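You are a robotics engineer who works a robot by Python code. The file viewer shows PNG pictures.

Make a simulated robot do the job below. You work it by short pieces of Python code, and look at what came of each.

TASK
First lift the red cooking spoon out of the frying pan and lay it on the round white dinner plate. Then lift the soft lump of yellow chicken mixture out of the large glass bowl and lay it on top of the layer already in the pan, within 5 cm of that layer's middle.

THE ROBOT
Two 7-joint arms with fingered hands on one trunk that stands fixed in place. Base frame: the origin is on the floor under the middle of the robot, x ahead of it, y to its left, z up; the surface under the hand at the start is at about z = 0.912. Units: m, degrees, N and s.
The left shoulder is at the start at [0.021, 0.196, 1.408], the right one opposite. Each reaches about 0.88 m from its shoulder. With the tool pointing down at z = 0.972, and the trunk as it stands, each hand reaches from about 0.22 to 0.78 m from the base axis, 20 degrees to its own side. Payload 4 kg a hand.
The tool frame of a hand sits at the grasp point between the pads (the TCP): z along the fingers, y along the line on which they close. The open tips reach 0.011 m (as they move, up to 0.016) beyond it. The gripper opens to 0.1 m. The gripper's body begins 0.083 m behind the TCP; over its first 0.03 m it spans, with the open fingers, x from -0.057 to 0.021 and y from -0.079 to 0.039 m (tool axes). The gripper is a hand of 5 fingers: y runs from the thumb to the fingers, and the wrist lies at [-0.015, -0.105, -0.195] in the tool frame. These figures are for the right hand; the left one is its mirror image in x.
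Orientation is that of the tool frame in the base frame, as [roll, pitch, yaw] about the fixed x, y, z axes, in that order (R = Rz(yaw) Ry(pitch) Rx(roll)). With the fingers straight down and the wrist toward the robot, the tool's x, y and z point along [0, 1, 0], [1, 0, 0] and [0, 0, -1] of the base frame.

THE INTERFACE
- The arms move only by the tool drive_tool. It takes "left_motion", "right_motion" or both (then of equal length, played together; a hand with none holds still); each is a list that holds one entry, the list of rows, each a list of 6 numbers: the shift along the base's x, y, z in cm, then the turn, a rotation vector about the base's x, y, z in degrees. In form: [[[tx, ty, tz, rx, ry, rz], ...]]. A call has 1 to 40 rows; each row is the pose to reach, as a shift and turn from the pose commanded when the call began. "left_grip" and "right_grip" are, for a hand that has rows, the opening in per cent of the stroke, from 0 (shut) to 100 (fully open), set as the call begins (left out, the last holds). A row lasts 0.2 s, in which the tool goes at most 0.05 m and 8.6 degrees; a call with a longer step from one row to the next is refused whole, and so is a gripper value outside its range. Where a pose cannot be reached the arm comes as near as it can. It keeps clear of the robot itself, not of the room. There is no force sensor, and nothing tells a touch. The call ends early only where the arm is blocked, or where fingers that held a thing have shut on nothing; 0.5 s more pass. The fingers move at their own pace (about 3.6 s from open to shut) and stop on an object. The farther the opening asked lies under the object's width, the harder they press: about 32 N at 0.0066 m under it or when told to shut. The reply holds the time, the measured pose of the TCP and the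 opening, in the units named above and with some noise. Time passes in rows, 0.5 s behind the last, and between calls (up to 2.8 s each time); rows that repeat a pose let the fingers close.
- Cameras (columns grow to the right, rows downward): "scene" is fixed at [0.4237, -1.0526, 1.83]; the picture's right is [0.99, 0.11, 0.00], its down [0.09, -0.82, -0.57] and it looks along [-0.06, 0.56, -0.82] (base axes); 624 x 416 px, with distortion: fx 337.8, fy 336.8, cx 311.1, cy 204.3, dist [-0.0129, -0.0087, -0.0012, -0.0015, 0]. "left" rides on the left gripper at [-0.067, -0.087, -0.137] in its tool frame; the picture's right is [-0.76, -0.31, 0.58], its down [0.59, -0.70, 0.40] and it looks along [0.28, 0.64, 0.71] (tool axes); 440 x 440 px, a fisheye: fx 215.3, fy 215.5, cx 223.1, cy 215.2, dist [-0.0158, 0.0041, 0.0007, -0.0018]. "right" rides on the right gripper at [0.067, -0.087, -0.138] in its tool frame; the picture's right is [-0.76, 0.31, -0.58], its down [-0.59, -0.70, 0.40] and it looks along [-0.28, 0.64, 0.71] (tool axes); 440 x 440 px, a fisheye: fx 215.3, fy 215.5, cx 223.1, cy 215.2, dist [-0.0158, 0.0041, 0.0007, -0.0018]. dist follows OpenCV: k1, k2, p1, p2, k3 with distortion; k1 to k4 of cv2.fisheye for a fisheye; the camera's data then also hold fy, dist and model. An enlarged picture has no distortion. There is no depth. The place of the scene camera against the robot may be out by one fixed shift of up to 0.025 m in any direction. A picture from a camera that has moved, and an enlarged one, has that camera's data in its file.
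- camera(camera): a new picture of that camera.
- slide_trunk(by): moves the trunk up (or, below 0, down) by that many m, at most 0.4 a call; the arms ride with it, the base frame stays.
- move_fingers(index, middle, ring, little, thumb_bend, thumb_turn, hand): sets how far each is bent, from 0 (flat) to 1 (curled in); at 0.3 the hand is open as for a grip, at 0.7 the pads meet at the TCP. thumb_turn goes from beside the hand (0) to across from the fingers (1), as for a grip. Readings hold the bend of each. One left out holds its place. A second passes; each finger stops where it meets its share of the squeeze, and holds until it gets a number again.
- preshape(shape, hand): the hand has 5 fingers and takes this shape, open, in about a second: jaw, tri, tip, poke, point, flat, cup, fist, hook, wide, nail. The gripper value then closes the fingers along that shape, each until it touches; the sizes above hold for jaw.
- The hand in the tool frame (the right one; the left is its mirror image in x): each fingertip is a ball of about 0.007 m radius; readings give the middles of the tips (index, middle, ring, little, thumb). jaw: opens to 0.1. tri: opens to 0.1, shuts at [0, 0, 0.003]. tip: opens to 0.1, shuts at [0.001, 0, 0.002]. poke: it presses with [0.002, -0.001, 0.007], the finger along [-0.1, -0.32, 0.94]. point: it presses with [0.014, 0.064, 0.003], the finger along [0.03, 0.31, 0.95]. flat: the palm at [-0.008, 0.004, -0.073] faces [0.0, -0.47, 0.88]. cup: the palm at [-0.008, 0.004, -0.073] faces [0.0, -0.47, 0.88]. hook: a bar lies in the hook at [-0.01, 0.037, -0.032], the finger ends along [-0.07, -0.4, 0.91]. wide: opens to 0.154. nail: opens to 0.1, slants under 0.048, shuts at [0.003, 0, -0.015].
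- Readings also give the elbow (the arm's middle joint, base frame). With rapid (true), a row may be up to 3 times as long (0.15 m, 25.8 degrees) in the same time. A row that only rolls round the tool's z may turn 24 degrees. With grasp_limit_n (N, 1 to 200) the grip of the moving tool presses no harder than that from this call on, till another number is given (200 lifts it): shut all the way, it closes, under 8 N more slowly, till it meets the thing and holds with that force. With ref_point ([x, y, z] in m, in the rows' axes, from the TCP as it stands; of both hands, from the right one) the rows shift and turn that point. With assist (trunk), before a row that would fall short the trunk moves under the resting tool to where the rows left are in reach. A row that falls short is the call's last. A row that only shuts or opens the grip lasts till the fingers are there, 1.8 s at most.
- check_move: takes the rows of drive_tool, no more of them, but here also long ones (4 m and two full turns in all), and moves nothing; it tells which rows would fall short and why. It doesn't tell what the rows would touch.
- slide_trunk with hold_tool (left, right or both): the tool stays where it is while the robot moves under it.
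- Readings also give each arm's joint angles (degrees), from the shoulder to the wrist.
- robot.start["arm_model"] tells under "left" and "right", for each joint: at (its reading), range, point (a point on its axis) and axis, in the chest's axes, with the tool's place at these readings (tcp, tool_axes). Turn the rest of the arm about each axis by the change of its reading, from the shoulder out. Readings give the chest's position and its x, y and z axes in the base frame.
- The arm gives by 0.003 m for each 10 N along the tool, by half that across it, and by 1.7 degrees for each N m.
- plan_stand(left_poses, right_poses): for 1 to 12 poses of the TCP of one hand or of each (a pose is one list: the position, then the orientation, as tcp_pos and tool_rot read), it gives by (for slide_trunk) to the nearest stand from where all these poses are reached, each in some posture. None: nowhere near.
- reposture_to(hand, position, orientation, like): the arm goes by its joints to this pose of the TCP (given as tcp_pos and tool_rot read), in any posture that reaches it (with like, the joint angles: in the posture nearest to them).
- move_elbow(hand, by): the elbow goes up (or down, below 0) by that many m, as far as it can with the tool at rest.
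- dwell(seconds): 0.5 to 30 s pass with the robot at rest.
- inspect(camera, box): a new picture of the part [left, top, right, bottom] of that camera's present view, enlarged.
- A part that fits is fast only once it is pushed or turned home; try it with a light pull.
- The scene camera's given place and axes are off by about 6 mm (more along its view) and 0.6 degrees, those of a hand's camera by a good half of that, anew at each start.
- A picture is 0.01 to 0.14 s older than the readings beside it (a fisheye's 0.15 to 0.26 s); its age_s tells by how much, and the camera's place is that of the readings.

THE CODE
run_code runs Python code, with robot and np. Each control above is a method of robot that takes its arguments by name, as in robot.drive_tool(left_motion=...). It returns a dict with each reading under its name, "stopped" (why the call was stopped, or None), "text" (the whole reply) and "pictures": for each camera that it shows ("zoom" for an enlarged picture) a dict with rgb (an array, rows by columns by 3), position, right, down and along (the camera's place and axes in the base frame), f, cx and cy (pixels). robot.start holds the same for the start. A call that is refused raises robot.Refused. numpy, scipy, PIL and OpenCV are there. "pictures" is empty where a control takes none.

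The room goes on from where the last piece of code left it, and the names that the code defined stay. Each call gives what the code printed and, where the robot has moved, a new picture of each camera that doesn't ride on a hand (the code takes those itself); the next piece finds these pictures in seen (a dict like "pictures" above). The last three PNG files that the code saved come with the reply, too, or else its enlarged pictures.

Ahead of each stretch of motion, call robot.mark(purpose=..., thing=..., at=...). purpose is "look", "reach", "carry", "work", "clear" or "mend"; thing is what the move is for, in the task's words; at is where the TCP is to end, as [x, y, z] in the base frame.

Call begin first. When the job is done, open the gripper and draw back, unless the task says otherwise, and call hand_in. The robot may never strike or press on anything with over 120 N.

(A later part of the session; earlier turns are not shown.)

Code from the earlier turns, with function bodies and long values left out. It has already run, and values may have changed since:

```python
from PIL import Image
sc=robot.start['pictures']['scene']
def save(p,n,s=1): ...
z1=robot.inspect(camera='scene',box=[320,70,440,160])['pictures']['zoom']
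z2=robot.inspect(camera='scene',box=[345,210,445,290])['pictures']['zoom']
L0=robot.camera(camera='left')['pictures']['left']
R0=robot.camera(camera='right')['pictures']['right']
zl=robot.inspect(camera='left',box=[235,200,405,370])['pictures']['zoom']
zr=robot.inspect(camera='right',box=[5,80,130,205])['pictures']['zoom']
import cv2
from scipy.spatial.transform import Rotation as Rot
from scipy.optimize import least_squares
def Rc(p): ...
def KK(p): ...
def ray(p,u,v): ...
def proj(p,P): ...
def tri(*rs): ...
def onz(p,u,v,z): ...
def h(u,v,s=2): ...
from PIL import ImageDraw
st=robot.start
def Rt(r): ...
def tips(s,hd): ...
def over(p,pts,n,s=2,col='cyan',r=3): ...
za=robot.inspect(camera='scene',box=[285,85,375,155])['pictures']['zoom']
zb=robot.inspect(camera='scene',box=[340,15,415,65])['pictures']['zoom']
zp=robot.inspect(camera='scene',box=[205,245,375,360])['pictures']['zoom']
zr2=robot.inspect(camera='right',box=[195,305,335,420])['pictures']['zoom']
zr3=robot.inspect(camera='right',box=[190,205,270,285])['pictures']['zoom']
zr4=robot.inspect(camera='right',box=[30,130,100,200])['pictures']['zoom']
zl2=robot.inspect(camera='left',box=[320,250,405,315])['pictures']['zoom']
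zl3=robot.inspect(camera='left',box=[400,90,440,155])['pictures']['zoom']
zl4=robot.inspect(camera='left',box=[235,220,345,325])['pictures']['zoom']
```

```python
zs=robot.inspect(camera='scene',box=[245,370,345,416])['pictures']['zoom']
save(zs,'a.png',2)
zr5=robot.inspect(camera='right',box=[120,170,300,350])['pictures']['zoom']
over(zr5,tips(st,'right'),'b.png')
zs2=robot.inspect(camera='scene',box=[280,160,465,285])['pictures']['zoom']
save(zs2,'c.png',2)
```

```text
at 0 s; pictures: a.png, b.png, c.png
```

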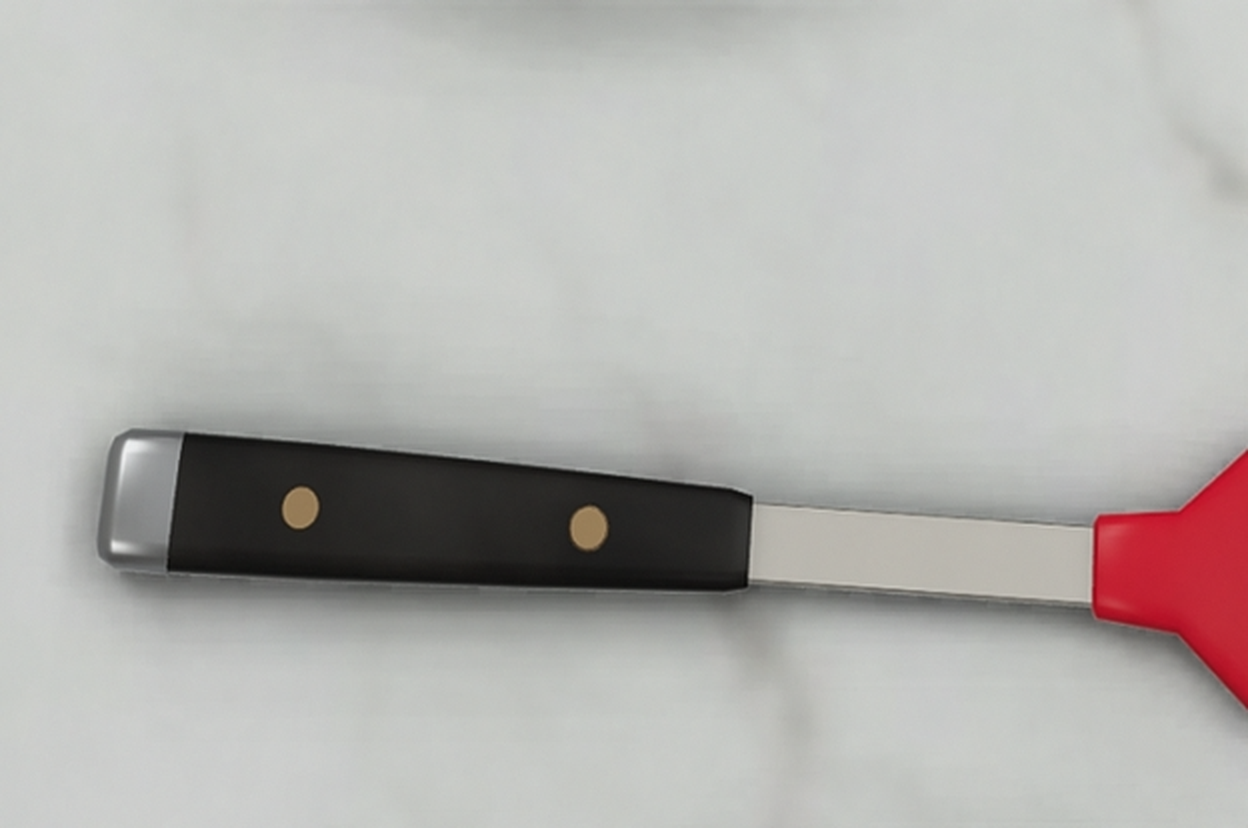

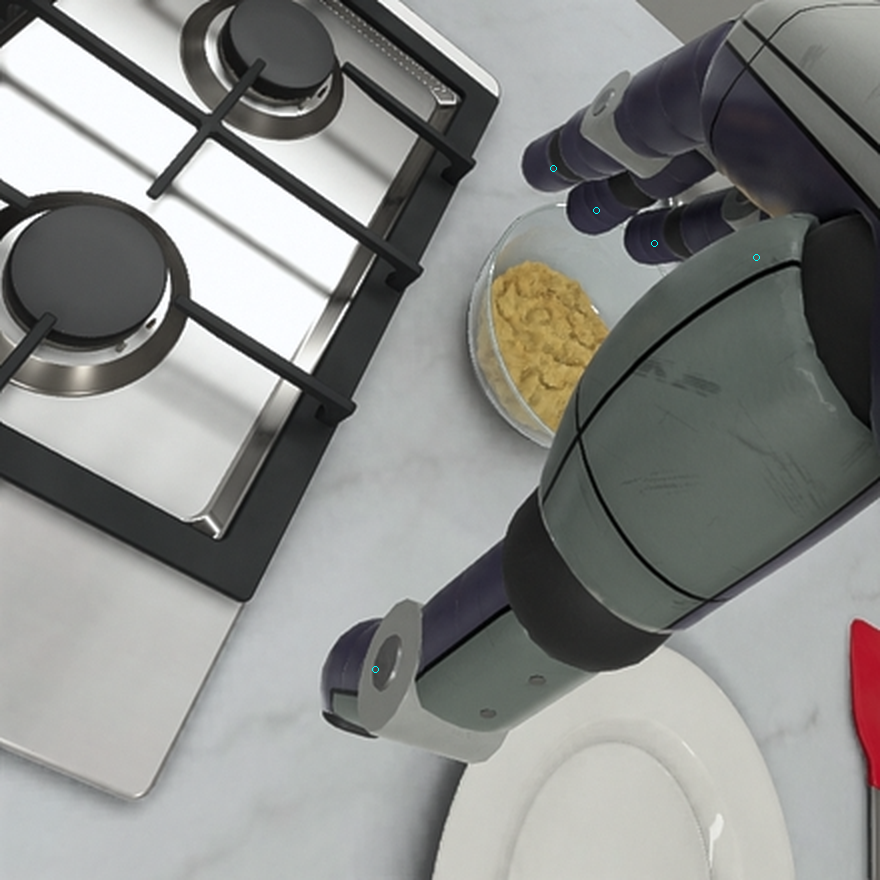

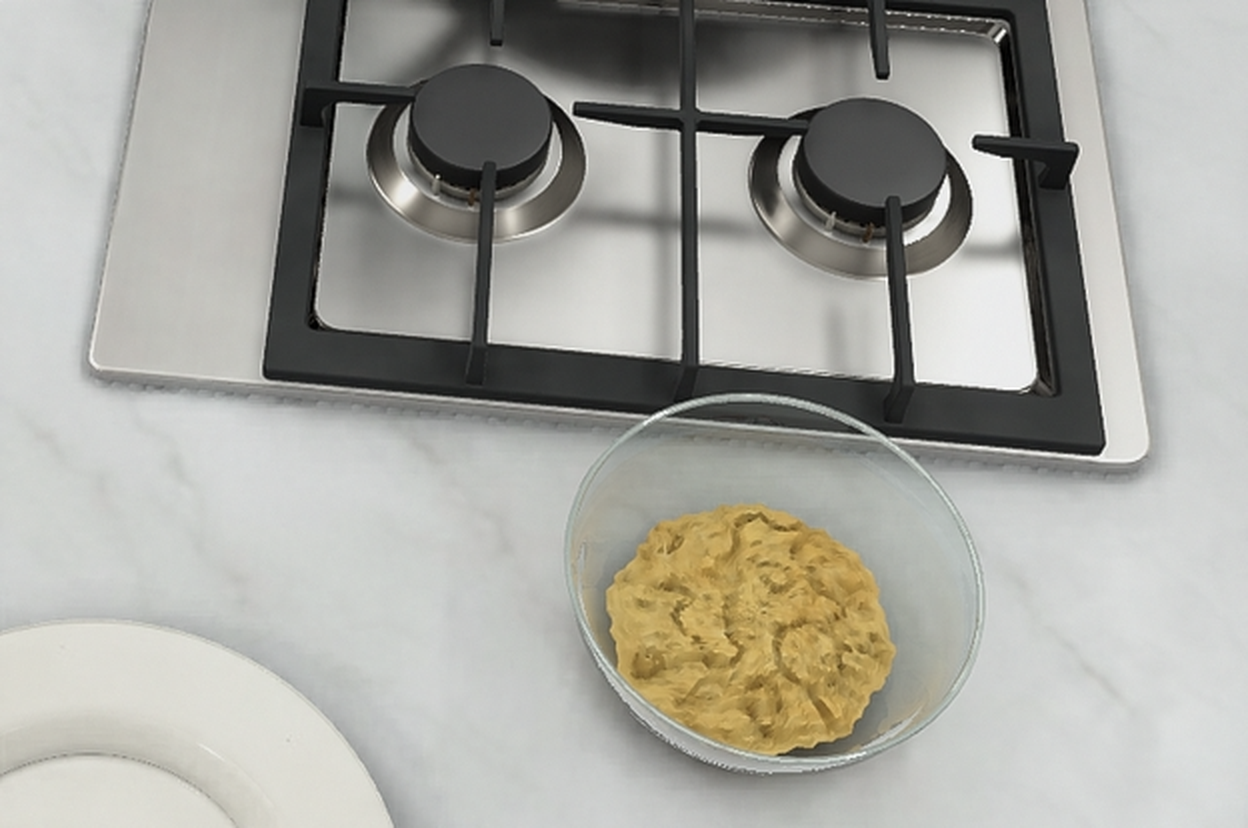

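```python
def H(*a): return h(*a)
obs={
 'riv1':[('l',zl2,H(156,355)),('r',zr4,H(474,418)),('s',za,H(966,441))],
 'riv2':[('l',zl2,H(430,395)),('r',zr4,H(518,566)),('s',za,H(849,503))],
 'dot1':[('l',zl2,H(852,766)),('s',za,H(516,799))],
 'dot2':[('l',zl2,H(577,835)),('s',za,H(546,664)),('r',zr4,H(20,849))],
 'hole':[('l',zl4,H(661,336)),('r',zr4,H(629,433)),('s',za,H(1106,555))],
 'hole2':[('l',zl4,H(153,206)),('r',zr4,H(598,68))],
 'hole3':[('l',zl4,H(316,206)),('r',zr4,H(595,161))],
 'sp1':[('r',zr2,H(492,318)),('s',zs,H(588,527))],
 'sp2':[('r',zr2,H(494,411)),('s',zs,H(300,507))],
 'cross':[('r',zr5,H(208,125)),('s',zs2,H(688,116)),('l',L0,H(783,384))],
 'bar1':[('r',zr5,H(152,193)),('s',zs2,H(574,106))],
 'bar2':[('r',zr5,H(180,299)),('s',zs2,H(489,162))],
 'bar3':[('r',zr5,H(345,66)),('s',zs2,H(892,197))],
 'rthumb':[('s',za,H(272,477))],
 'lthumb':[('s',zb,H(296,635)),('r',zr,H(82,168))],
 'lindex':[('s',zb,H(893,668)),('r',zr,H(458,260))],
}
known={'rthumb':tips(st,'right')[4],'lthumb':tips(st,'left')[4],'lindex':tips(st,'left')[0]}
names=list(obs)
X0=[known[n] if n in known else tri(*[ray(p,*uv) for c,p,uv in obs[n]])[0] for n in names]
ci={'s':0,'l':1,'r':2}
def res(x):
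    C=x[:18].reshape(3,6);X=x[18:].reshape(-1,3);r=[]
    r+=list(C[0,:3]/0.012)+list(C[0,3:]/np.radians(.5))
    for i in (1,2): r+=list(C[i,:3]/0.0025)+list(C[i,3:]/np.radians(.3))
    for n,P in zip(names,X):
        for c,p,uv in obs[n]:
            o,d=ray(p,*uv);o=o+C[ci[c],:3];d=Rot.from_rotvec(C[ci[c],3:]).apply(d)
            e=(P-o)/np.linalg.norm(P-o); r+=list(np.cross(e,d)/(0.0006 if c=='s' else 0.0015))
        if n in known: r+=list((P-known[n])/0.0015)
    return np.array(r)
s_=least_squares(res,np.r_[np.zeros(18),np.ravel(X0)])
C=s_.x[:18].reshape(3,6);print(C[:,:3],np.degrees(C[:,3:]),s_.cost)
LM=dict(zip(names,s_.x[18:].reshape(-1,3)))
for n in names: print(n,LM[n])
CC={}
for c,p in (('s',sc),('l',L0),('r',R0)):
    CC[c]=(Rc(p).T@C[ci[c],:3],Rc(p).T@C[ci[c],3:])
def cor(p,c):
    q=dict(p);R=Rc(p);q['position']=p['position']+R@CC[c][0];R2=R@Rot.from_rotvec(CC[c][1]).as_matrix()
    q['right'],q['down'],q['along']=R2.T;return q
def fitcirc(data,x0):
    def r(x):
        return [np.hypot(*(onz(p,*uv,x[2])[:2]-x[:2]))-x[3] for p,uvs in data for uv in uvs]
    s=least_squares(r,x0);return s.x,np.abs(s.fun).max()
HH=lambda l:[h(*a) for a in l]
print('plate rim',fitcirc([(cor(zp,'s'),HH([(640,64),(984,400),(610,769),(264,425),(343,205),(900,632),(880,160),(360,675)])),(cor(zr2,'r'),HH([(108,340),(421,310),(258,601),(165,545),(310,587),(360,108),(135,183)]))],[.33,-.66,.94,.14]))
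print('plate floor',fitcirc([(cor(zp,'s'),HH([(635,209),(833,402),(622,615),(422,415)])),(cor(zr2,'r'),HH([(265,141),(175,295),(255,441),(347,280)]))],[.33,-.66,.92,.08]))
print('bowl rim',fitcirc([(cor(zs2,'s'),HH([(750,397),(567,560),(982,600),(800,763),(640,424),(900,450),(640,700),(930,720)])),(cor(zr3,'r'),HH([(490,121),(380,157),(302,290),(295,420),(350,600),(465,742),(765,300)])),(cor(zl3,'l'),HH([(526,700),(700,757),(870,740),(700,548),(870,497)]))],[.59,-.54,.99,.09]))
print('pan rim',fitcirc([(cor(z1,'s'),[(300,94),(487,215),(320,319),(180,131),(440,142),(440,297),(215,293)]),(cor(zl,'l'),HH([(180,13),(343,170),(215,310),(46,170),(120,290)])),(cor(zr,'r'),HH([(190,600),(330,520),(666,710),(520,796),(300,738),(520,560)]))],[.56,-.03,1.0,.13]))
print('lump centre',tri(ray(cor(z2,'s'),297,221),ray(cor(zr3,'r'),*h(487,482))))
for n,a,b in [('neck',(zl4,(452,437)),(zr4,(426,256))),('hstart',(zl4,(626,461)),(zr4,(449,349))),('capL',(zl2,(586,472)),(zr4,(482,640))),('capR',(zl2,(578,370)),(zr4,(596,637)))]:
    print(n,tri(ray(cor(a[0],'l'),*h(*a[1])),ray(cor(b[0],'r'),*h(*b[1]))))
```

```text
[[ 0.0106 -0.0037 -0.0156]
 [ 0.0002 -0.0009  0.0036]
 [-0.0025 -0.0005  0.0014]] [[ 0.9794  0.984  -0.1414]
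 [-0.0135  0.0837 -0.2354]
 [-0.5634 -0.3978 -0.2423]] 218.21174555425756
riv1 [ 0.4872 -0.1244  1.0166]
riv2 [ 0.4529 -0.168   1.0284]
dot1 [ 0.3593 -0.1922  0.9249]
dot2 [ 0.3631 -0.1288  0.9284]
hole [ 0.5341 -0.1251  0.9768]
hole2 [ 0.6543 -0.0143  0.9719]
hole3 [ 0.6048 -0.0655  0.999 ]
sp1 [ 0.3702 -0.9837  0.9399]
sp2 [ 0.3175 -0.9863  0.9403]
cross [ 0.5754 -0.3224  0.9627]
bar1 [ 0.5184 -0.3253  0.9683]
bar2 [ 0.4774 -0.3676  0.9708]
bar3 [ 0.6715 -0.3673  0.9682]
rthumb [ 0.3251 -0.4088  1.2401]
lthumb [ 0.4587 -0.0615  1.2359]
lindex [ 0.5707 -0.067   1.2402]
plate rim (array([ 0.3315, -0.7536,  0.9492,  0.1328]), np.float64(0.0022213665301533125))
plate floor (array([ 0.3322, -0.7532,  0.9318,  0.0769]), np.float64(0.0007017602621993413))
bowl rim (array([ 0.6049, -0.5901,  0.99  ,  0.0852]), np.float64(0.010808693227090493))
pan rim (array([ 0.5637, -0.0582,  1.0076,  0.1353]), np.float64(0.004240801723881693))
lump centre (array([ 0.6033, -0.592 ,  0.957 ]), [0.0034, 0.0034])
neck (array([ 0.5359, -0.0648,  0.9899]), [0.0016, 0.0016])
hstart (array([ 0.5071, -0.1001,  1.0036]), [0.001, 0.001])
capL (array([ 0.4298, -0.1806,  1.0301]), [0.0017, 0.0017])
capR (array([ 0.4462, -0.1943,  1.0296]), [0.0018, 0.0018])
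at 0 s; pictures: none, as the robot has not moved
```

```python
del obs['hole3']
names=list(obs)
X0=[known[n] if n in known else tri(*[ray(p,*uv) for c,p,uv in obs[n]])[0] for n in names]
s_=least_squares(res,np.r_[np.zeros(18),np.ravel(X0)],loss='soft_l1',f_scale=2)
C=s_.x[:18].reshape(3,6);print(C[:,:3],np.degrees(C[:,3:]),s_.cost,np.abs(s_.fun).max())
LM=dict(zip(names,s_.x[18:].reshape(-1,3)))
for n in names: print(n,LM[n])
for c,p in (('s',sc),('l',L0),('r',R0)):
    CC[c]=(Rc(p).T@C[ci[c],:3],Rc(p).T@C[ci[c],3:])
print('plate rim',fitcirc([(cor(zp,'s'),HH([(640,64),(984,400),(610,769),(264,425),(343,205),(900,632),(880,160),(360,675)])),(cor(zr2,'r'),HH([(108,340),(421,310),(258,601),(165,545),(310,587),(360,108),(135,183)]))],[.33,-.66,.94,.14]))
print('plate floor',fitcirc([(cor(zp,'s'),HH([(635,209),(833,402),(622,615),(422,415)])),(cor(zr2,'r'),HH([(265,141),(175,295),(255,441),(347,280)]))],[.33,-.66,.92,.08]))
print('bowl rim',fitcirc([(cor(zs2,'s'),HH([(750,397),(567,560),(982,600),(800,763),(640,424),(900,450),(640,700),(930,720)])),(cor(zr3,'r'),HH([(490,121),(380,157),(302,290),(295,420),(350,600),(465,742),(765,300)])),(cor(zl3,'l'),HH([(526,700),(700,757),(870,740),(700,548),(870,497)]))],[.59,-.54,.99,.09]))
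print('pan rim',fitcirc([(cor(z1,'s'),[(300,94),(487,215),(320,319),(180,131),(440,142),(440,297),(215,293)]),(cor(zl,'l'),HH([(180,13),(343,170),(215,310),(46,170),(120,290)])),(cor(zr,'r'),HH([(190,600),(330,520),(666,710),(520,796),(300,738),(520,560)]))],[.56,-.03,1.0,.13]))
print('lump centre',tri(ray(cor(z2,'s'),297,221),ray(cor(zr3,'r'),*h(487,482))))
for n,a,b in [('neck',(zl4,(452,437)),(zr4,(426,256))),('hstart',(zl4,(626,461)),(zr4,(449,349))),('capL',(zl2,(586,472)),(zr4,(482,640))),('capR',(zl2,(578,370)),(zr4,(596,637)))]:
    print(n,tri(ray(cor(a[0],'l'),*h(*a[1])),ray(cor(b[0],'r'),*h(*b[1]))))
```

```text
[[ 0.0071 -0.0038  0.0009]
 [ 0.0012 -0.      0.0017]
 [-0.0005  0.0001  0.0004]] [[ 0.2428  0.5551 -0.0545]
 [ 0.0655 -0.0771 -0.0755]
 [-0.1914 -0.0656 -0.2709]] 57.46854444893711 24.011869570973936
riv1 [ 0.4891 -0.122   1.0124]
riv2 [ 0.4546 -0.1659  1.0245]
dot1 [ 0.3606 -0.1917  0.9168]
dot2 [ 0.3641 -0.1303  0.9164]
hole [ 0.5369 -0.1224  0.9713]
hole2 [ 0.6551 -0.0121  0.9715]
sp1 [ 0.3711 -0.9931  0.9253]
sp2 [ 0.3169 -0.996   0.926 ]
cross [ 0.5791 -0.3209  0.9565]
bar1 [ 0.5219 -0.3218  0.9589]
bar2 [ 0.4801 -0.3648  0.9615]
bar3 [ 0.678  -0.3639  0.9591]
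rthumb [ 0.3239 -0.4088  1.2404]
lthumb [ 0.4586 -0.0623  1.2365]
lindex [ 0.571  -0.0668  1.2402]
plate rim (array([ 0.3315, -0.7576,  0.9372,  0.1355]), np.float64(0.0014517770337843239))
plate floor (array([ 0.3322, -0.7571,  0.9195,  0.0784]), np.float64(0.001308179660722275))
bowl rim (array([ 0.609 , -0.5911,  0.9835,  0.0865]), np.float64(0.005075202116087751))
pan rim (array([ 0.5672, -0.0541,  1.0017,  0.1367]), np.float64(0.003012083146376243))
lump centre (array([ 0.6087, -0.5921,  0.9465]), [0.002, 0.002])
neck (array([ 0.5365, -0.0627,  0.9898]), [0.0005, 0.0005])
hstart (array([ 0.5079, -0.098 ,  1.0033]), [0.0001, 0.0001])
capL (array([ 0.4309, -0.1784,  1.0292]), [0.0005, 0.0005])
capR (array([ 0.4474, -0.192 ,  1.0285]), [0.0006, 0.0006])
at 0 s; pictures: none, as the robot has not moved
```

```python
i=18
for n in names:
    for c,p,uv in obs[n]:
        print(n,c,round(np.linalg.norm(s_.fun[i:i+3]),1),end=' | ');i+=3
    if n in known: print('known',s_.fun[i:i+3],end='');i+=3
    print()
```

```text
riv1 l 0.3 | riv1 r 0.7 | riv1 s 0.4 | 
riv2 l 0.4 | riv2 r 0.4 | riv2 s 0.4 | 
dot1 l 0.3 | dot1 s 0.3 | 
dot2 l 1.7 | dot2 s 1.3 | dot2 r 24.3 | 
hole l 0.5 | hole r 0.9 | hole s 0.6 | 
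hole2 l 0.3 | hole2 r 0.5 | 
sp1 r 0.2 | sp1 s 0.1 | 
sp2 r 0.1 | sp2 s 0.1 | 
cross r 0.6 | cross s 0.4 | cross l 0.6 | 
bar1 r 0.6 | bar1 s 0.6 | 
bar2 r 0.0 | bar2 s 0.0 | 
bar3 r 0.0 | bar3 s 0.0 | 
rthumb s 0.2 | known [ 0.5746 -0.1102 -0.222 ]
lthumb s 0.9 | lthumb r 0.9 | known [-0.0338 -0.3227 -0.6923]
lindex s 0.5 | lindex r 0.7 | known [-0.8122  0.4694  0.3777]
at 0 s; pictures: none, as the robot has not moved
```

```python
obs['dot2']=obs['dot2'][:2]
obs['dot3']=[('r',zr4,H(20,849)),('s',za,H(559,526))]
names=list(obs)
X0=[known[n] if n in known else tri(*[ray(p,*uv) for c,p,uv in obs[n]])[0] for n in names]
s_=least_squares(res,np.r_[np.zeros(18),np.ravel(X0)],loss='soft_l1',f_scale=2)
C=s_.x[:18].reshape(3,6);print(C[:,:3],np.degrees(C[:,3:]),s_.cost,np.abs(s_.fun).max())
LM=dict(zip(names,s_.x[18:].reshape(-1,3)))
for n in names: print(n,LM[n])
for c,p in (('s',sc),('l',L0),('r',R0)):
    CC[c]=(Rc(p).T@C[ci[c],:3],Rc(p).T@C[ci[c],3:])
print('plate rim',fitcirc([(cor(zp,'s'),HH([(640,64),(984,400),(610,769),(264,425),(343,205),(900,632),(880,160),(360,675)])),(cor(zr2,'r'),HH([(108,340),(421,310),(258,601),(165,545),(310,587),(360,108),(135,183)]))],[.33,-.66,.94,.14]))
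print('plate floor',fitcirc([(cor(zp,'s'),HH([(635,209),(833,402),(622,615),(422,415)])),(cor(zr2,'r'),HH([(265,141),(175,295),(255,441),(347,280)]))],[.33,-.66,.92,.08]))
print('bowl rim',fitcirc([(cor(zs2,'s'),HH([(750,397),(567,560),(982,600),(800,763),(640,424),(900,450),(640,700),(930,720)])),(cor(zr3,'r'),HH([(490,121),(380,157),(302,290),(295,420),(350,600),(465,742),(765,300)])),(cor(zl3,'l'),HH([(526,700),(700,757),(870,740),(700,548),(870,497)]))],[.59,-.54,.99,.09]))
print('pan rim',fitcirc([(cor(z1,'s'),[(300,94),(487,215),(320,319),(180,131),(440,142),(440,297),(215,293)]),(cor(zl,'l'),HH([(180,13),(343,170),(215,310),(46,170),(120,290)])),(cor(zr,'r'),HH([(190,600),(330,520),(666,710),(520,796),(300,738),(520,560)]))],[.56,-.03,1.0,.13]))
print('lump centre',tri(ray(cor(z2,'s'),297,221),ray(cor(zr3,'r'),*h(487,482))))
for n,a,b in [('neck',(zl4,(452,437)),(zr4,(426,256))),('hstart',(zl4,(626,461)),(zr4,(449,349))),('capL',(zl2,(586,472)),(zr4,(482,640))),('capR',(zl2,(578,370)),(zr4,(596,637)))]:
    LM[n],e=tri(ray(cor(a[0],'l'),*h(*a[1])),ray(cor(b[0],'r'),*h(*b[1])));print(n,LM[n],e)
def mask(p,kind):
    hsv=cv2.cvtColor(p['rgb'],cv2.COLOR_RGB2HSV).astype(int)
    if kind=='red': m=((hsv[...,0]>165)|(hsv[...,0]<5))&(hsv[...,1]>110)&(hsv[...,2]>80)
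    else: m=(hsv[...,0]>14)&(hsv[...,0]<32)&(hsv[...,1]>85)&(hsv[...,2]>70)
    return m.astype(np.uint8)
def contour(p,kind):
    cs,_=cv2.findContours(mask(p,kind),cv2.RETR_EXTERNAL,cv2.CHAIN_APPROX_NONE);return max(cs,key=cv2.contourArea)[:,0]
ax=LM['neck']-LM['riv2'];ax[2]=0;ax/=np.linalg.norm(ax);lat=np.array([-ax[1],ax[0],0]);print(ax,np.degrees(np.arctan2(ax[1],ax[0])))
for z in (0.975,0.985,0.995,1.005):
    for p,c in ((zl4,'l'),(zr,'r'),(z1,'s')):
        P=np.array([onz(cor(p,c),*uv,z) for uv in contour(p,'red')])-LM['riv2']
        print(z,c,'along',(P@ax).min().round(4),(P@ax).max().round(4),'lat',(P@lat).min().round(4),(P@lat).max().round(4))
for z in (0.925,0.935,0.945):
    P=np.array([onz(cor(z2,'s'),*uv,z) for uv in contour(z2,'y')]);print(z,P.min(0),P.max(0),cv2.fitEllipse((P[:,:2]*1000).astype(np.float32)))
```

```text
[[ 0.0063 -0.0053  0.0095]
 [ 0.0018  0.0009  0.0003]
 [ 0.0001  0.0006 -0.0005]] [[-0.0839  0.3924  0.0148]
 [ 0.0775 -0.1254  0.1027]
 [-0.0195 -0.0083 -0.3584]] 42.56604118069252 6.669915843642182
riv1 [ 0.4901 -0.1207  1.0103]
riv2 [ 0.4555 -0.1647  1.0225]
dot1 [ 0.361  -0.1913  0.9125]
dot2 [ 0.3649 -0.1306  0.912 ]
hole [ 0.5382 -0.1208  0.9685]
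hole2 [ 0.6554 -0.0107  0.9712]
sp1 [ 0.3717 -0.9987  0.9171]
sp2 [ 0.3165 -1.0017  0.9177]
cross [ 0.5812 -0.32    0.953 ]
bar1 [ 0.5237 -0.3203  0.9544]
bar2 [ 0.4816 -0.3636  0.9569]
bar3 [ 0.6813 -0.3627  0.9548]
rthumb [ 0.3232 -0.4088  1.2405]
lthumb [ 0.4587 -0.0628  1.2369]
lindex [ 0.5713 -0.0668  1.2404]
dot3 [ 0.361  -0.1351  0.974 ]
plate rim (array([ 0.3314, -0.76  ,  0.9304,  0.1371]), np.float64(0.0017870264685279358))
plate floor (array([ 0.3321, -0.7596,  0.9124,  0.0794]), np.float64(0.0016355637527888794))
bowl rim (array([ 0.6116, -0.5919,  0.9798,  0.0873]), np.float64(0.0033726559689892383))
pan rim (array([ 0.569 , -0.0521,  0.999 ,  0.1374]), np.float64(0.0044373331106416225))
lump centre (array([ 0.6116, -0.5926,  0.9411]), [0.0014, 0.0014])
neck [ 0.5369 -0.0617  0.9899] [0.0006, 0.0006]
hstart [ 0.5084 -0.0968  1.0031] [0.0001, 0.0001]
capL [ 0.4318 -0.1772  1.0286] [0.0002, 0.0002]
capR [ 0.4482 -0.1907  1.0277] [0.0004, 0.0004]
[0.6195 0.785  0.    ] 51.71681517818431
0.975 l along 0.1354 0.2425 lat -0.0378 0.0367
0.975 r along 0.1443 0.2497 lat -0.0366 0.0372
0.975 s along 0.1415 0.2441 lat -0.0327 0.0422
0.985 l along 0.1324 0.2369 lat -0.0358 0.0369
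0.985 r along 0.1349 0.2377 lat -0.0353 0.0367
0.985 s along 0.1315 0.233 lat -0.0385 0.0356
0.995 l along 0.1295 0.2312 lat -0.0338 0.037
0.995 r along 0.1255 0.2257 lat -0.0341 0.0361
0.995 s along 0.1216 0.2219 lat -0.0443 0.0289
1.005 l along 0.1265 0.2256 lat -0.0319 0.0371
1.005 r along 0.1161 0.2137 lat -0.0328 0.0355
1.005 s along 0.1117 0.2107 lat -0.05 0.0223
0.925 [ 0.5476 -0.6525  0.925 ] [ 0.6767 -0.5272  0.925 ] ((612.547607421875, -590.7017211914062), (121.72268676757812, 126.05667877197266), 99.25375366210938)
0.935 [ 0.5463 -0.657   0.935 ] [ 0.674  -0.5331  0.935 ] ((610.5510864257812, -595.8107299804688), (120.39168548583984, 124.67828369140625), 99.25375366210938)
0.945 [ 0.5451 -0.6614  0.945 ] [ 0.6713 -0.5389  0.945 ] ((608.5545654296875, -600.9197387695312), (119.06067657470703, 123.29988861083984), 99.25373077392578)
at 0 s; pictures: none, as the robot has not moved
```

```python
del obs['dot3']
names=list(obs)
X0=[known[n] if n in known else tri(*[ray(p,*uv) for c,p,uv in obs[n]])[0] for n in names]
s_=least_squares(res,np.r_[np.zeros(18),np.ravel(X0)])
C=s_.x[:18].reshape(3,6);print(C[:,:3],np.degrees(C[:,3:]),s_.cost,np.abs(s_.fun).max())
LM=dict(zip(names,s_.x[18:].reshape(-1,3)))
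for n in names: print(n,LM[n])
for c,p in (('s',sc),('l',L0),('r',R0)):
    CC[c]=(Rc(p).T@C[ci[c],:3],Rc(p).T@C[ci[c],3:])
print('plate rim',fitcirc([(cor(zp,'s'),HH([(640,64),(984,400),(610,769),(264,425),(343,205),(900,632),(880,160),(360,675)])),(cor(zr2,'r'),HH([(108,340),(421,310),(258,601),(165,545),(310,587),(360,108),(135,183)]))],[.33,-.66,.94,.14]))
print('plate floor',fitcirc([(cor(zp,'s'),HH([(635,209),(833,402),(622,615),(422,415)])),(cor(zr2,'r'),HH([(265,141),(175,295),(255,441),(347,280)]))],[.33,-.66,.92,.08]))
print('bowl rim',fitcirc([(cor(zs2,'s'),HH([(750,397),(567,560),(982,600),(800,763),(640,424),(900,450),(640,700),(930,720)])),(cor(zr3,'r'),HH([(490,121),(380,157),(302,290),(295,420),(350,600),(465,742),(765,300)])),(cor(zl3,'l'),HH([(526,700),(700,757),(870,740),(700,548),(870,497)]))],[.59,-.54,.99,.09]))
print('pan rim',fitcirc([(cor(z1,'s'),[(300,94),(487,215),(320,319),(180,131),(440,142),(440,297),(215,293)]),(cor(zl,'l'),HH([(180,13),(343,170),(215,310),(46,170),(120,290)])),(cor(zr,'r'),HH([(190,600),(330,520),(666,710),(520,796),(300,738),(520,560)]))],[.56,-.03,1.0,.13]))
print('lump centre',tri(ray(cor(z2,'s'),297,221),ray(cor(zr3,'r'),*h(487,482))))
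for n,a,b in [('neck',(zl4,(452,437)),(zr4,(426,256))),('hstart',(zl4,(626,461)),(zr4,(449,349))),('capL',(zl2,(586,472)),(zr4,(482,640))),('capR',(zl2,(578,370)),(zr4,(596,637)))]:
    LM[n],e=tri(ray(cor(a[0],'l'),*h(*a[1])),ray(cor(b[0],'r'),*h(*b[1])));print(n,LM[n],e)
ax=LM['neck']-LM['riv2'];ax[2]=0;ax/=np.linalg.norm(ax);lat=np.array([-ax[1],ax[0],0]);print(ax,np.degrees(np.arctan2(ax[1],ax[0])))
for z in (0.98,0.985,0.99,0.995):
    for p,c in ((zl4,'l'),(zr,'r'),(z1,'s')):
        P=np.array([onz(cor(p,c),*uv,z) for uv in contour(p,'red')])-LM['riv2']
        print(z,c,'along',(P@ax).min().round(4),(P@ax).max().round(4),'lat',(P@lat).min().round(4),(P@lat).max().round(4))
```

```text
[[ 0.0047 -0.0041  0.003 ]
 [ 0.0015  0.0007  0.    ]
 [-0.0002 -0.      0.0004]] [[ 0.154   0.3999 -0.0994]
 [-0.0123 -0.1431  0.0817]
 [-0.0664  0.0048 -0.2943]] 3.8975756474464514 0.9810603073128611
riv1 [ 0.4896 -0.1215  1.0118]
riv2 [ 0.4551 -0.1654  1.0238]
dot1 [ 0.3614 -0.1917  0.9157]
dot2 [ 0.3654 -0.1316  0.9155]
hole [ 0.5375 -0.1217  0.9704]
hole2 [ 0.654  -0.0122  0.9728]
sp1 [ 0.3709 -0.9943  0.9222]
sp2 [ 0.3164 -0.9972  0.923 ]
cross [ 0.5801 -0.3202  0.955 ]
bar1 [ 0.5227 -0.321   0.9571]
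bar2 [ 0.4807 -0.3641  0.9597]
bar3 [ 0.6793 -0.3632  0.9573]
rthumb [ 0.3235 -0.4089  1.2403]
lthumb [ 0.4587 -0.0624  1.2368]
lindex [ 0.5712 -0.0668  1.2404]
plate rim (array([ 0.3313, -0.7579,  0.9349,  0.1359]), np.float64(0.0015295396072194933))
plate floor (array([ 0.332 , -0.7574,  0.9171,  0.0787]), np.float64(0.0014600079136102562))
bowl rim (array([ 0.6099, -0.5912,  0.9822,  0.0869]), np.float64(0.00369788162633633))
pan rim (array([ 0.5681, -0.0533,  1.0008,  0.1369]), np.float64(0.0035856373436139732))
lump centre (array([ 0.6096, -0.5919,  0.9444]), [0.0016, 0.0016])
neck [ 0.5361 -0.0627  0.9909] [0.0004, 0.0004]
hstart [ 0.5078 -0.0977  1.004 ] [0.0003, 0.0003]
capL [ 0.4314 -0.1778  1.029 ] [0.0001, 0.0001]
capR [ 0.4479 -0.1913  1.0281] [0.0003, 0.0003]
[0.6192 0.7852 0.    ] 51.74182612952186
0.98 l along 0.1337 0.2393 lat -0.0372 0.0364
0.98 r along 0.1399 0.244 lat -0.0358 0.0372
0.98 s along 0.1387 0.2408 lat -0.0344 0.04
0.985 l along 0.1322 0.2365 lat -0.0362 0.0365
0.985 r along 0.1352 0.2381 lat -0.0352 0.0369
0.985 s along 0.1337 0.2352 lat -0.0374 0.0366
0.99 l along 0.1307 0.2337 lat -0.0352 0.0365
0.99 r along 0.1305 0.2321 lat -0.0345 0.0366
0.99 s along 0.1287 0.2296 lat -0.0403 0.0333
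0.995 l along 0.1293 0.2309 lat -0.0342 0.0366
0.995 r along 0.1258 0.2261 lat -0.0339 0.0364
0.995 s along 0.1236 0.224 lat -0.0432 0.0299
at 0 s; pictures: none, as the robot has not moved
```

```python
from scipy.spatial.transform import Slerp
from scipy.interpolate import PchipInterpolator
cmd={hd:[np.array(st[hd+'_tcp_pos']),Rt([180,0,90])] for hd in ('left','right')}
def Rspoon(head,tilt):
    a=np.radians(head);t=np.radians(tilt)
    x=np.array([np.cos(a)*np.cos(t),np.sin(a)*np.cos(t),-np.sin(t)]);y=np.array([np.sin(a),-np.cos(a),0]);return np.c_[x,y,np.cross(x,y)]
def eul(R): return Rot.from_matrix(R).as_euler('xyz',degrees=True)
def rows_of(hd,poses):
    p0,R0_=cmd[hd]
    return [[*map(float,(p-p0)*100),*map(float,Rot.from_matrix(R@R0_.T).as_rotvec(degrees=True))] for p,R in poses]
def bez(pts,t):
    pts=[np.array(p,float) for p in pts]
    while len(pts)>1: pts=[(1-t)*a+t*b for a,b in zip(pts,pts[1:])]
    return pts[0]
def ease(n,a=0.3,b=0.35):
    t=(np.arange(n)+.5)/n;v=np.minimum(1,np.minimum(t/a if a else 1,(1-t)/b if b else 1));v=np.sin(v*np.pi/2);return np.cumsum(v)/v.sum()
def path(hd,ctrl,R1,n,r0=0,r1=1,a=0.3,b=0.35,start=None):
    p0,Ra=start or cmd[hd]
    T=np.linspace(0,1,400);P=np.array([bez([p0]+list(ctrl),t) for t in T]);S=np.r_[0,np.cumsum(np.linalg.norm(np.diff(P,axis=0),axis=1))]
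    S=S/S[-1] if S[-1]>1e-9 else T
    sl=Slerp([0,1],Rot.from_matrix([Ra,R1]));out=[]
    for u in ease(n,a,b):
        out.append((np.array([np.interp(u,S,P[:,k]) for k in range(3)]),sl(float(np.clip((u-r0)/(r1-r0),0,1))).as_matrix()))
    return out
def steps(hd,poses):
    q=[cmd[hd]]+list(poses)
    return max(np.linalg.norm(b[0]-a[0]) for a,b in zip(q,q[1:])),max(np.degrees(Rot.from_matrix(b[1]@a[1].T).magnitude()) for a,b in zip(q,q[1:]))
def go(right=None,left=None,**kw):
    global last
    a={}
    if right is not None: a['right_motion']=[rows_of('right',right)]
    if left is not None: a['left_motion']=[rows_of('left',left)]
    last=robot.drive_tool(**a,**kw)
    for hd,ps in (('right',right),('left',left)):
        if ps is not None:
            cmd[hd]=[np.array(ps[-1][0]),ps[-1][1]] if not last['stopped'] else [np.array(last[hd+'_tcp_pos']),Rt(last[hd+'_tool_rot'])]
    print(last['stopped']);print(last['text']);return last
SG=0.068
G=LM['riv2']+ax*SG;G[2]=1.007
RG=Rspoon(51.7,12)
PG=G-RG[:,2]*0.055
print(G,PG,eul(RG))
PL=np.array([0.3315,-0.7577,0.917])
for head in (51.7,40,30):
    d=np.array([np.cos(np.radians(head)),np.sin(np.radians(head)),0])
    Pp=PL-d*0.06;Pp[2]=0.937;Rp=Rspoon(head,5)
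    print(head,Pp,robot.check_move(right_motion=[rows_of('right',[(PG,RG),(G,RG),(G+[0,0,.08],RG),(Pp+[0,0,.1],Rp),(Pp,Rp)])],left_motion=[rows_of('left',[(np.array([0.49,0.24,1.25]),cmd['left'][1])]*5)])['text'])
```

```text
[ 0.4972 -0.112   1.007 ] [ 0.5043 -0.103   1.0608] [180.   12.   51.7]
51.7 [ 0.2943 -0.8048  0.937 ] every row is in reach
left fingertips at the last pose, as now bent (base frame): [[0.545, 0.235, 1.251], [0.547, 0.252, 1.247], [0.548, 0.269, 1.251], [0.543, 0.284, 1.272], [0.432, 0.241, 1.248]]
right fingertips at the last pose, as now bent (base frame): [[0.342, -0.834, 0.936], [0.333, -0.849, 0.934], [0.323, -0.862, 0.939], [0.312, -0.869, 0.961], [0.25, -0.768, 0.934]]
40 [ 0.2855 -0.7963  0.937 ] every row is in reach
left fingertips at the last pose, as now bent (base frame): [[0.545, 0.235, 1.251], [0.547, 0.252, 1.247], [0.548, 0.269, 1.251], [0.543, 0.284, 1.272], [0.432, 0.241, 1.248]]
right fingertips at the last pose, as now bent (base frame): [[0.327, -0.834, 0.936], [0.315, -0.847, 0.934], [0.302, -0.857, 0.939], [0.289, -0.863, 0.961], [0.249, -0.751, 0.934]]
30 [ 0.2795 -0.7877  0.937 ] every row is in reach
left fingertips at the last pose, as now bent (base frame): [[0.545, 0.235, 1.251], [0.547, 0.252, 1.247], [0.548, 0.269, 1.251], [0.543, 0.284, 1.272], [0.432, 0.241, 1.248]]
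right fingertips at the last pose, as now bent (base frame): [[0.313, -0.832, 0.936], [0.299, -0.842, 0.934], [0.285, -0.851, 0.939], [0.272, -0.854, 0.961], [0.251, -0.737, 0.934]]
at 0 s; pictures: scene
```

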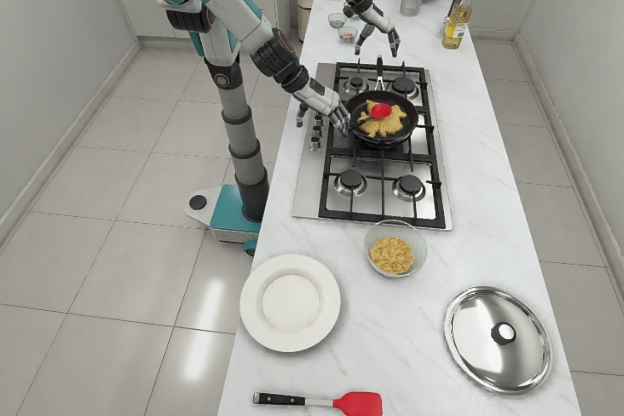

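```python
n=15
pr=path('right',[np.array([0.46,-0.22,1.20]),PG-RG[:,2]*0.06,PG],RG,n,r1=0.9)
pl=path('left',[np.array([0.49,0.20,1.25])],cmd['left'][1],11);pl+= [pl[-1]]*(n-11)
print(steps('right',pr),steps('left',pl))
c=robot.check_move(right_motion=[rows_of('right',pr)],left_motion=[rows_of('left',pl)]);print(c['text'])
assert c['text'].startswith('every row')
robot.mark(purpose='reach',thing='red cooking spoon',at=[float(v) for v in G])
go(right=pr,left=pl,right_grip=46)
R1=robot.camera(camera='right')['pictures']['right']
L1=robot.camera(camera='left')['pictures']['left']
z1b=robot.inspect(camera='scene',box=[320,70,440,160])['pictures']['zoom']
pts=np.vstack([tips(last,'right'),LM['riv1'],LM['riv2'],LM['hstart'],LM['neck'],G])
over(cor(R1,'r'),pts,'a.png');over(cor(L1,'l'),pts,'b.png');over(cor(z1b,'s'),pts,'c.png')
```

```text
(np.float64(0.03457684356050595), np.float64(3.876935176806388)) (np.float64(0.0312234727824966), np.float64(6.36110936292703e-15))
every row is in reach
left fingertips at the last pose, as now bent (base frame): [[0.545, 0.195, 1.251], [0.547, 0.212, 1.247], [0.548, 0.229, 1.251], [0.543, 0.244, 1.272], [0.432, 0.201, 1.248]]
right fingertips at the last pose, as now bent (base frame): [[0.552, -0.132, 1.059], [0.543, -0.147, 1.059], [0.533, -0.159, 1.066], [0.524, -0.165, 1.09], [0.46, -0.067, 1.058]]
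None
clock: 7.6
left_tcp_pos: [0.4905, 0.2013, 1.2512]
left_tool_rot: [-179.9, 0.1, 90.1]
left_finger_gap: 0.0997
left_shape: jaw
left_bend: [0.3, 0.3, 0.3, 0.3, 0.3, 0.98]
left_fingertips: [[-0.0057, 0.0553, 0.0004], [0.0114, 0.0566, 0.0033], [0.0284, 0.0586, 0.0001], [0.0432, 0.0528, -0.0201], [0.0002, -0.0582, 0.0027]]
left_joint angles: [78.9, 60.0, -69.3, 124.0, 58.7, -84.4, 61.3]
left_elbow: [0.2203, 0.4794, 1.382]
right_tcp_pos: [0.5055, -0.1016, 1.0622]
right_tool_rot: [179.9, 11.9, 51.8]
right_finger_gap: 0.0457
right_shape: jaw
right_bend: [0.52, 0.52, 0.51, 0.51, 0.52, 1.0]
right_fingertips: [[0.0066, 0.03, 0.0042], [-0.0111, 0.0294, 0.0039], [-0.0267, 0.0305, 0.0011], [-0.0428, 0.032, -0.0122], [0.0004, -0.0312, 0.0023]]
right_joint angles: [74.0, 24.3, -94.8, 98.3, 43.3, -105.7, 108.1]
right_elbow: [0.3364, -0.3089, 1.3146]
left joints allow a turn about the tool's z of: [220.0, -120.0]
right joints allow a turn about the tool's z of: [80.0, -250.0]
trunk travel left (down, up): [-0.605, 0.142]
chest position: [0.0035, 0.0006, 1.4068]
chest axes: [[1.0, -0.0019, -0.0049], [0.0019, 1.0, -0.0002], [0.0049, 0.0002, 1.0]]
at 8 s; pictures: scene, a.png, b.png, c.png
```

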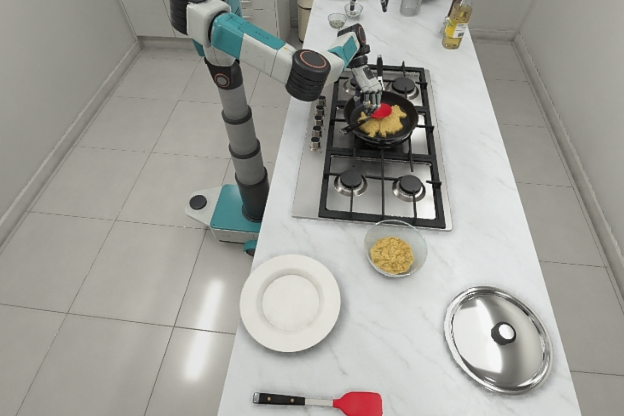

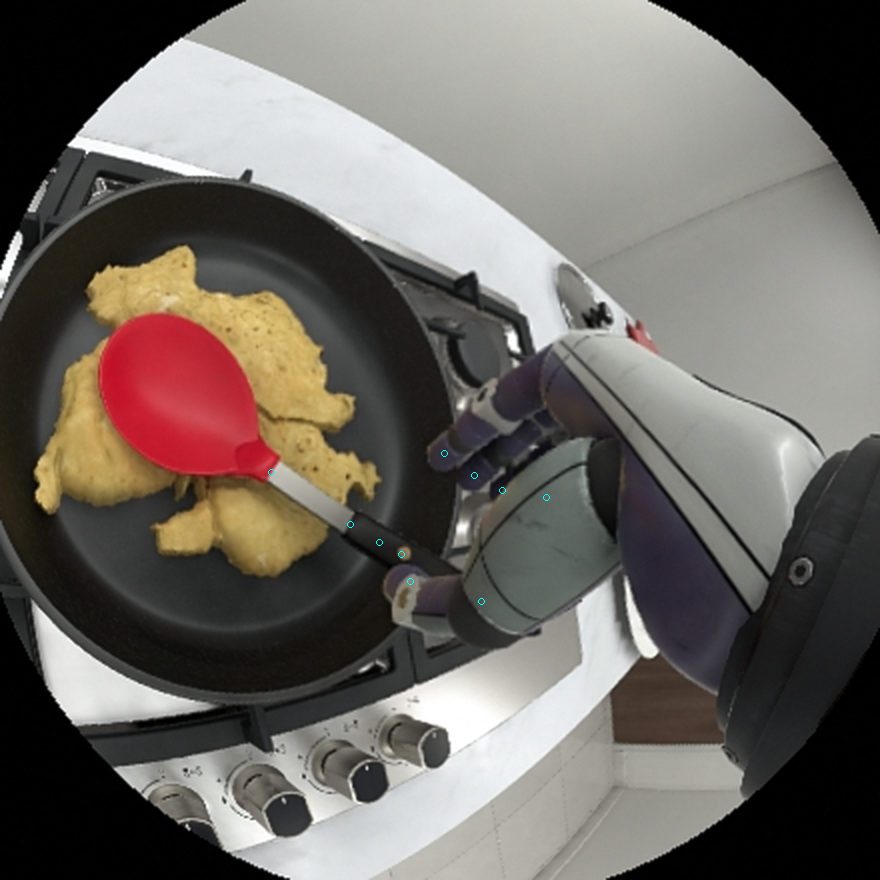

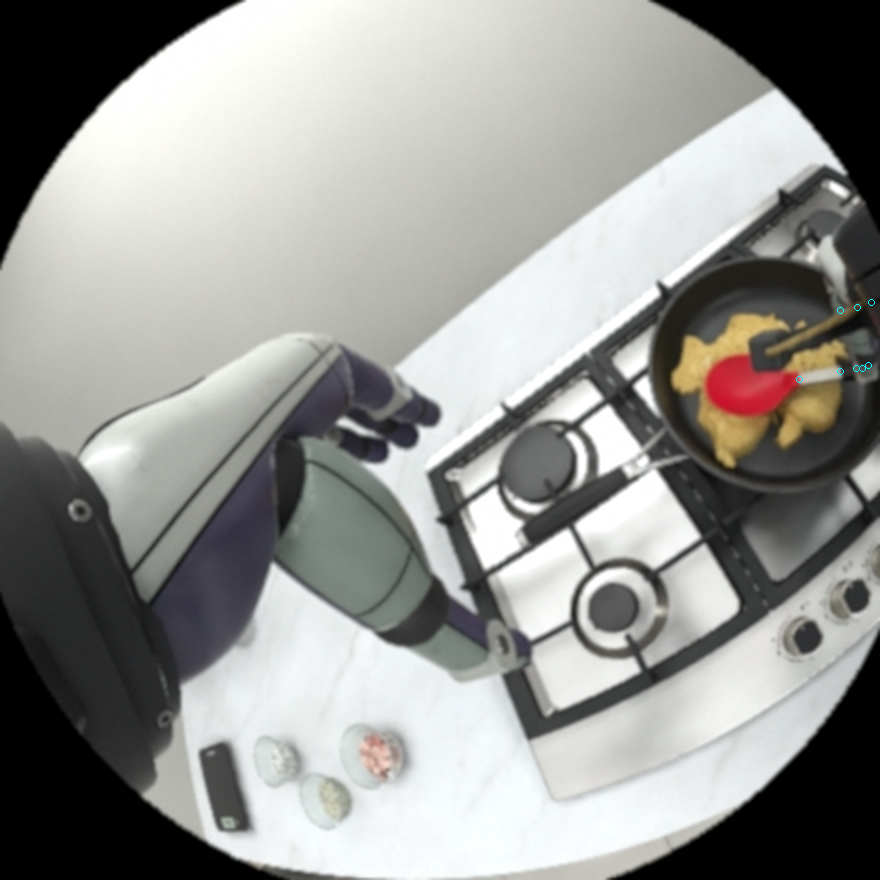

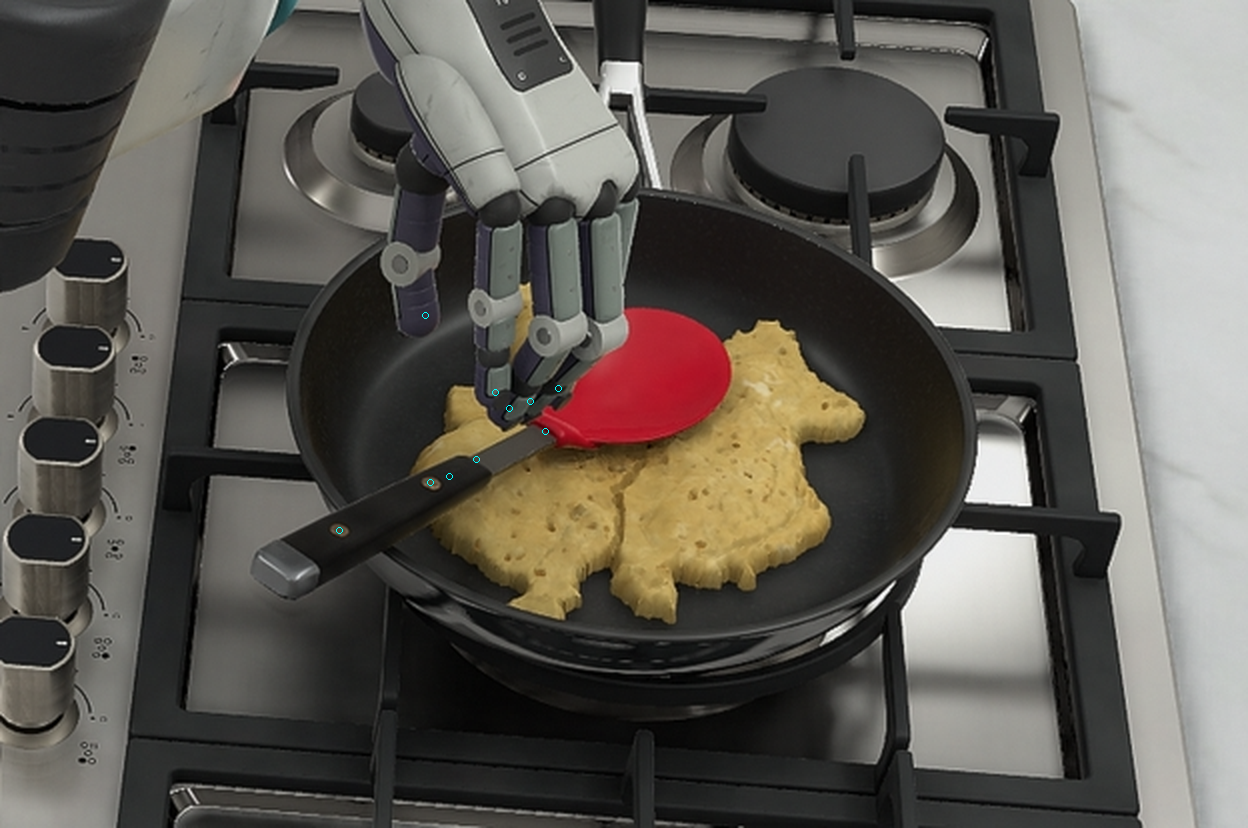

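```python
zc=robot.inspect(camera='right',box=[120,205,240,325])['pictures']['zoom']
over(cor(zc,'r'),pts,'a.png')
print(zc['position'],R1['position'])
print(tri(ray(cor(R1,'r'),*h(405,553)),ray(cor(z1b,'s'),*h(431,483)),ray(cor(zr4,'r'),*h(474,418))))
```

```text
[0.4963 0.0256 1.1817] [0.4963 0.0256 1.1817]
(array([ 0.4897, -0.1226,  1.0128]), [0.0007, 0.0004, 0.0007])
at 8 s; pictures: a.png
```

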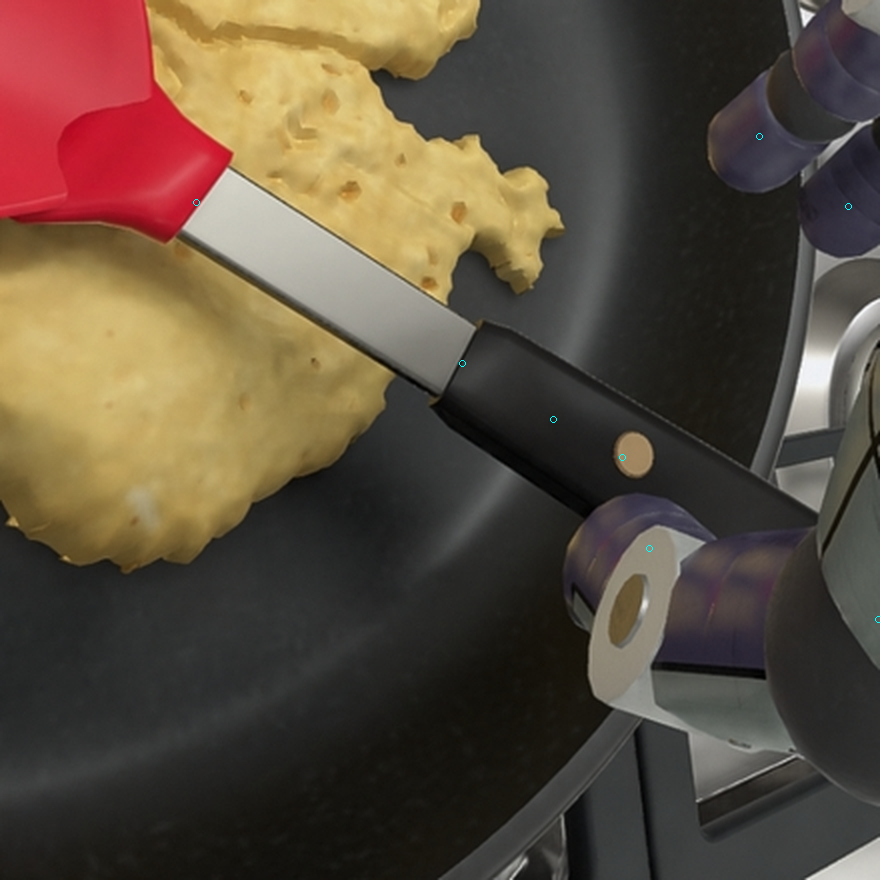

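```python
G=np.array([0.4962,-0.1135,1.0055])
go(right=path('right',[G],RG,5))
go(right=[(G,RG)],right_grip=0,grasp_limit_n=20)
def look(box_r=(120,170,300,350),box_s=(320,70,440,160),extra=None):
    global zR,zS
    zR=robot.inspect(camera='right',box=list(box_r))['pictures']['zoom']
    zS=robot.inspect(camera='scene',box=list(box_s))['pictures']['zoom']
    pts=tips(last,'right')
    if extra is not None: pts=np.vstack([pts,extra])
    over(cor(zR,'r'),pts,'a.png');over(cor(zS,'s'),pts,'b.png')
look(box_r=(100,150,290,340),extra=[LM['riv1'],LM['riv2'],LM['hstart'],LM['neck']])
```

```text
None
clock: 9.7
left_tcp_pos: [0.4887, 0.2017, 1.2505]
left_tool_rot: [-179.9, 0.1, 90.1]
left_finger_gap: 0.0997
left_shape: jaw
left_bend: [0.3, 0.3, 0.3, 0.3, 0.3, 0.98]
left_fingertips: [[-0.0057, 0.0553, 0.0004], [0.0114, 0.0566, 0.0033], [0.0284, 0.0586, 0.0001], [0.0432, 0.0528, -0.0201], [0.0002, -0.0582, 0.0027]]
left_joint angles: [78.9, 59.8, -69.3, 123.9, 58.7, -84.5, 61.3]
left_elbow: [0.2164, 0.4786, 1.3782]
right_tcp_pos: [0.4976, -0.1128, 1.0045]
right_tool_rot: [179.9, 11.9, 51.8]
right_finger_gap: 0.0457
right_shape: jaw
right_bend: [0.52, 0.52, 0.51, 0.51, 0.52, 1.0]
right_fingertips: [[0.0066, 0.03, 0.0042], [-0.0111, 0.0294, 0.0039], [-0.0267, 0.0305, 0.0011], [-0.0428, 0.032, -0.0122], [0.0004, -0.0312, 0.0023]]
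right_joint angles: [69.5, 24.8, -98.2, 95.4, 39.1, -100.5, 109.9]
right_elbow: [0.3219, -0.312, 1.29]
right joints allow a turn about the tool's z of: [80.0, -240.0]
trunk travel left (down, up): [-0.605, 0.142]
chest position: [0.0021, 0.0005, 1.4073]
chest axes: [[1.0, 0.0001, -0.0049], [-0.0001, 1.0, -0.0001], [0.0049, 0.0001, 1.0]]
None
clock: 11.8
left_tcp_pos: [0.4888, 0.2016, 1.2505]
left_tool_rot: [-179.9, 0.1, 90.1]
left_finger_gap: 0.0997
left_shape: jaw
left_bend: [0.3, 0.3, 0.3, 0.3, 0.3, 0.98]
left_fingertips: [[-0.0057, 0.0553, 0.0004], [0.0114, 0.0566, 0.0033], [0.0284, 0.0586, 0.0001], [0.0432, 0.0528, -0.0201], [0.0002, -0.0582, 0.0027]]
left_joint angles: [78.9, 59.8, -69.3, 123.9, 58.7, -84.5, 61.3]
left_elbow: [0.217, 0.4769, 1.3793]
right_tcp_pos: [0.4971, -0.1129, 1.0047]
right_tool_rot: [179.9, 12.1, 51.9]
right_finger_gap: 0.0129
right_shape: jaw
right_bend: [0.64, 0.64, 0.64, 0.68, 0.65, 1.0]
right_fingertips: [[0.0049, 0.0141, 0.0041], [-0.0109, 0.0142, 0.0036], [-0.0279, 0.0158, 0.0004], [-0.043, 0.0115, -0.0106], [0.0014, -0.0131, 0.002]]
right_joint angles: [69.5, 24.9, -98.2, 95.6, 39.1, -100.5, 110.0]
right_elbow: [0.3219, -0.312, 1.29]
right joints allow a turn about the tool's z of: [80.0, -240.0]
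trunk travel left (down, up): [-0.605, 0.142]
chest position: [0.0021, 0.0004, 1.4074]
chest axes: [[1.0, 0.0001, -0.0049], [-0.0001, 1.0, 0.0], [0.0049, 0.0, 1.0]]
at 12 s; pictures: scene, a.png, b.png
```

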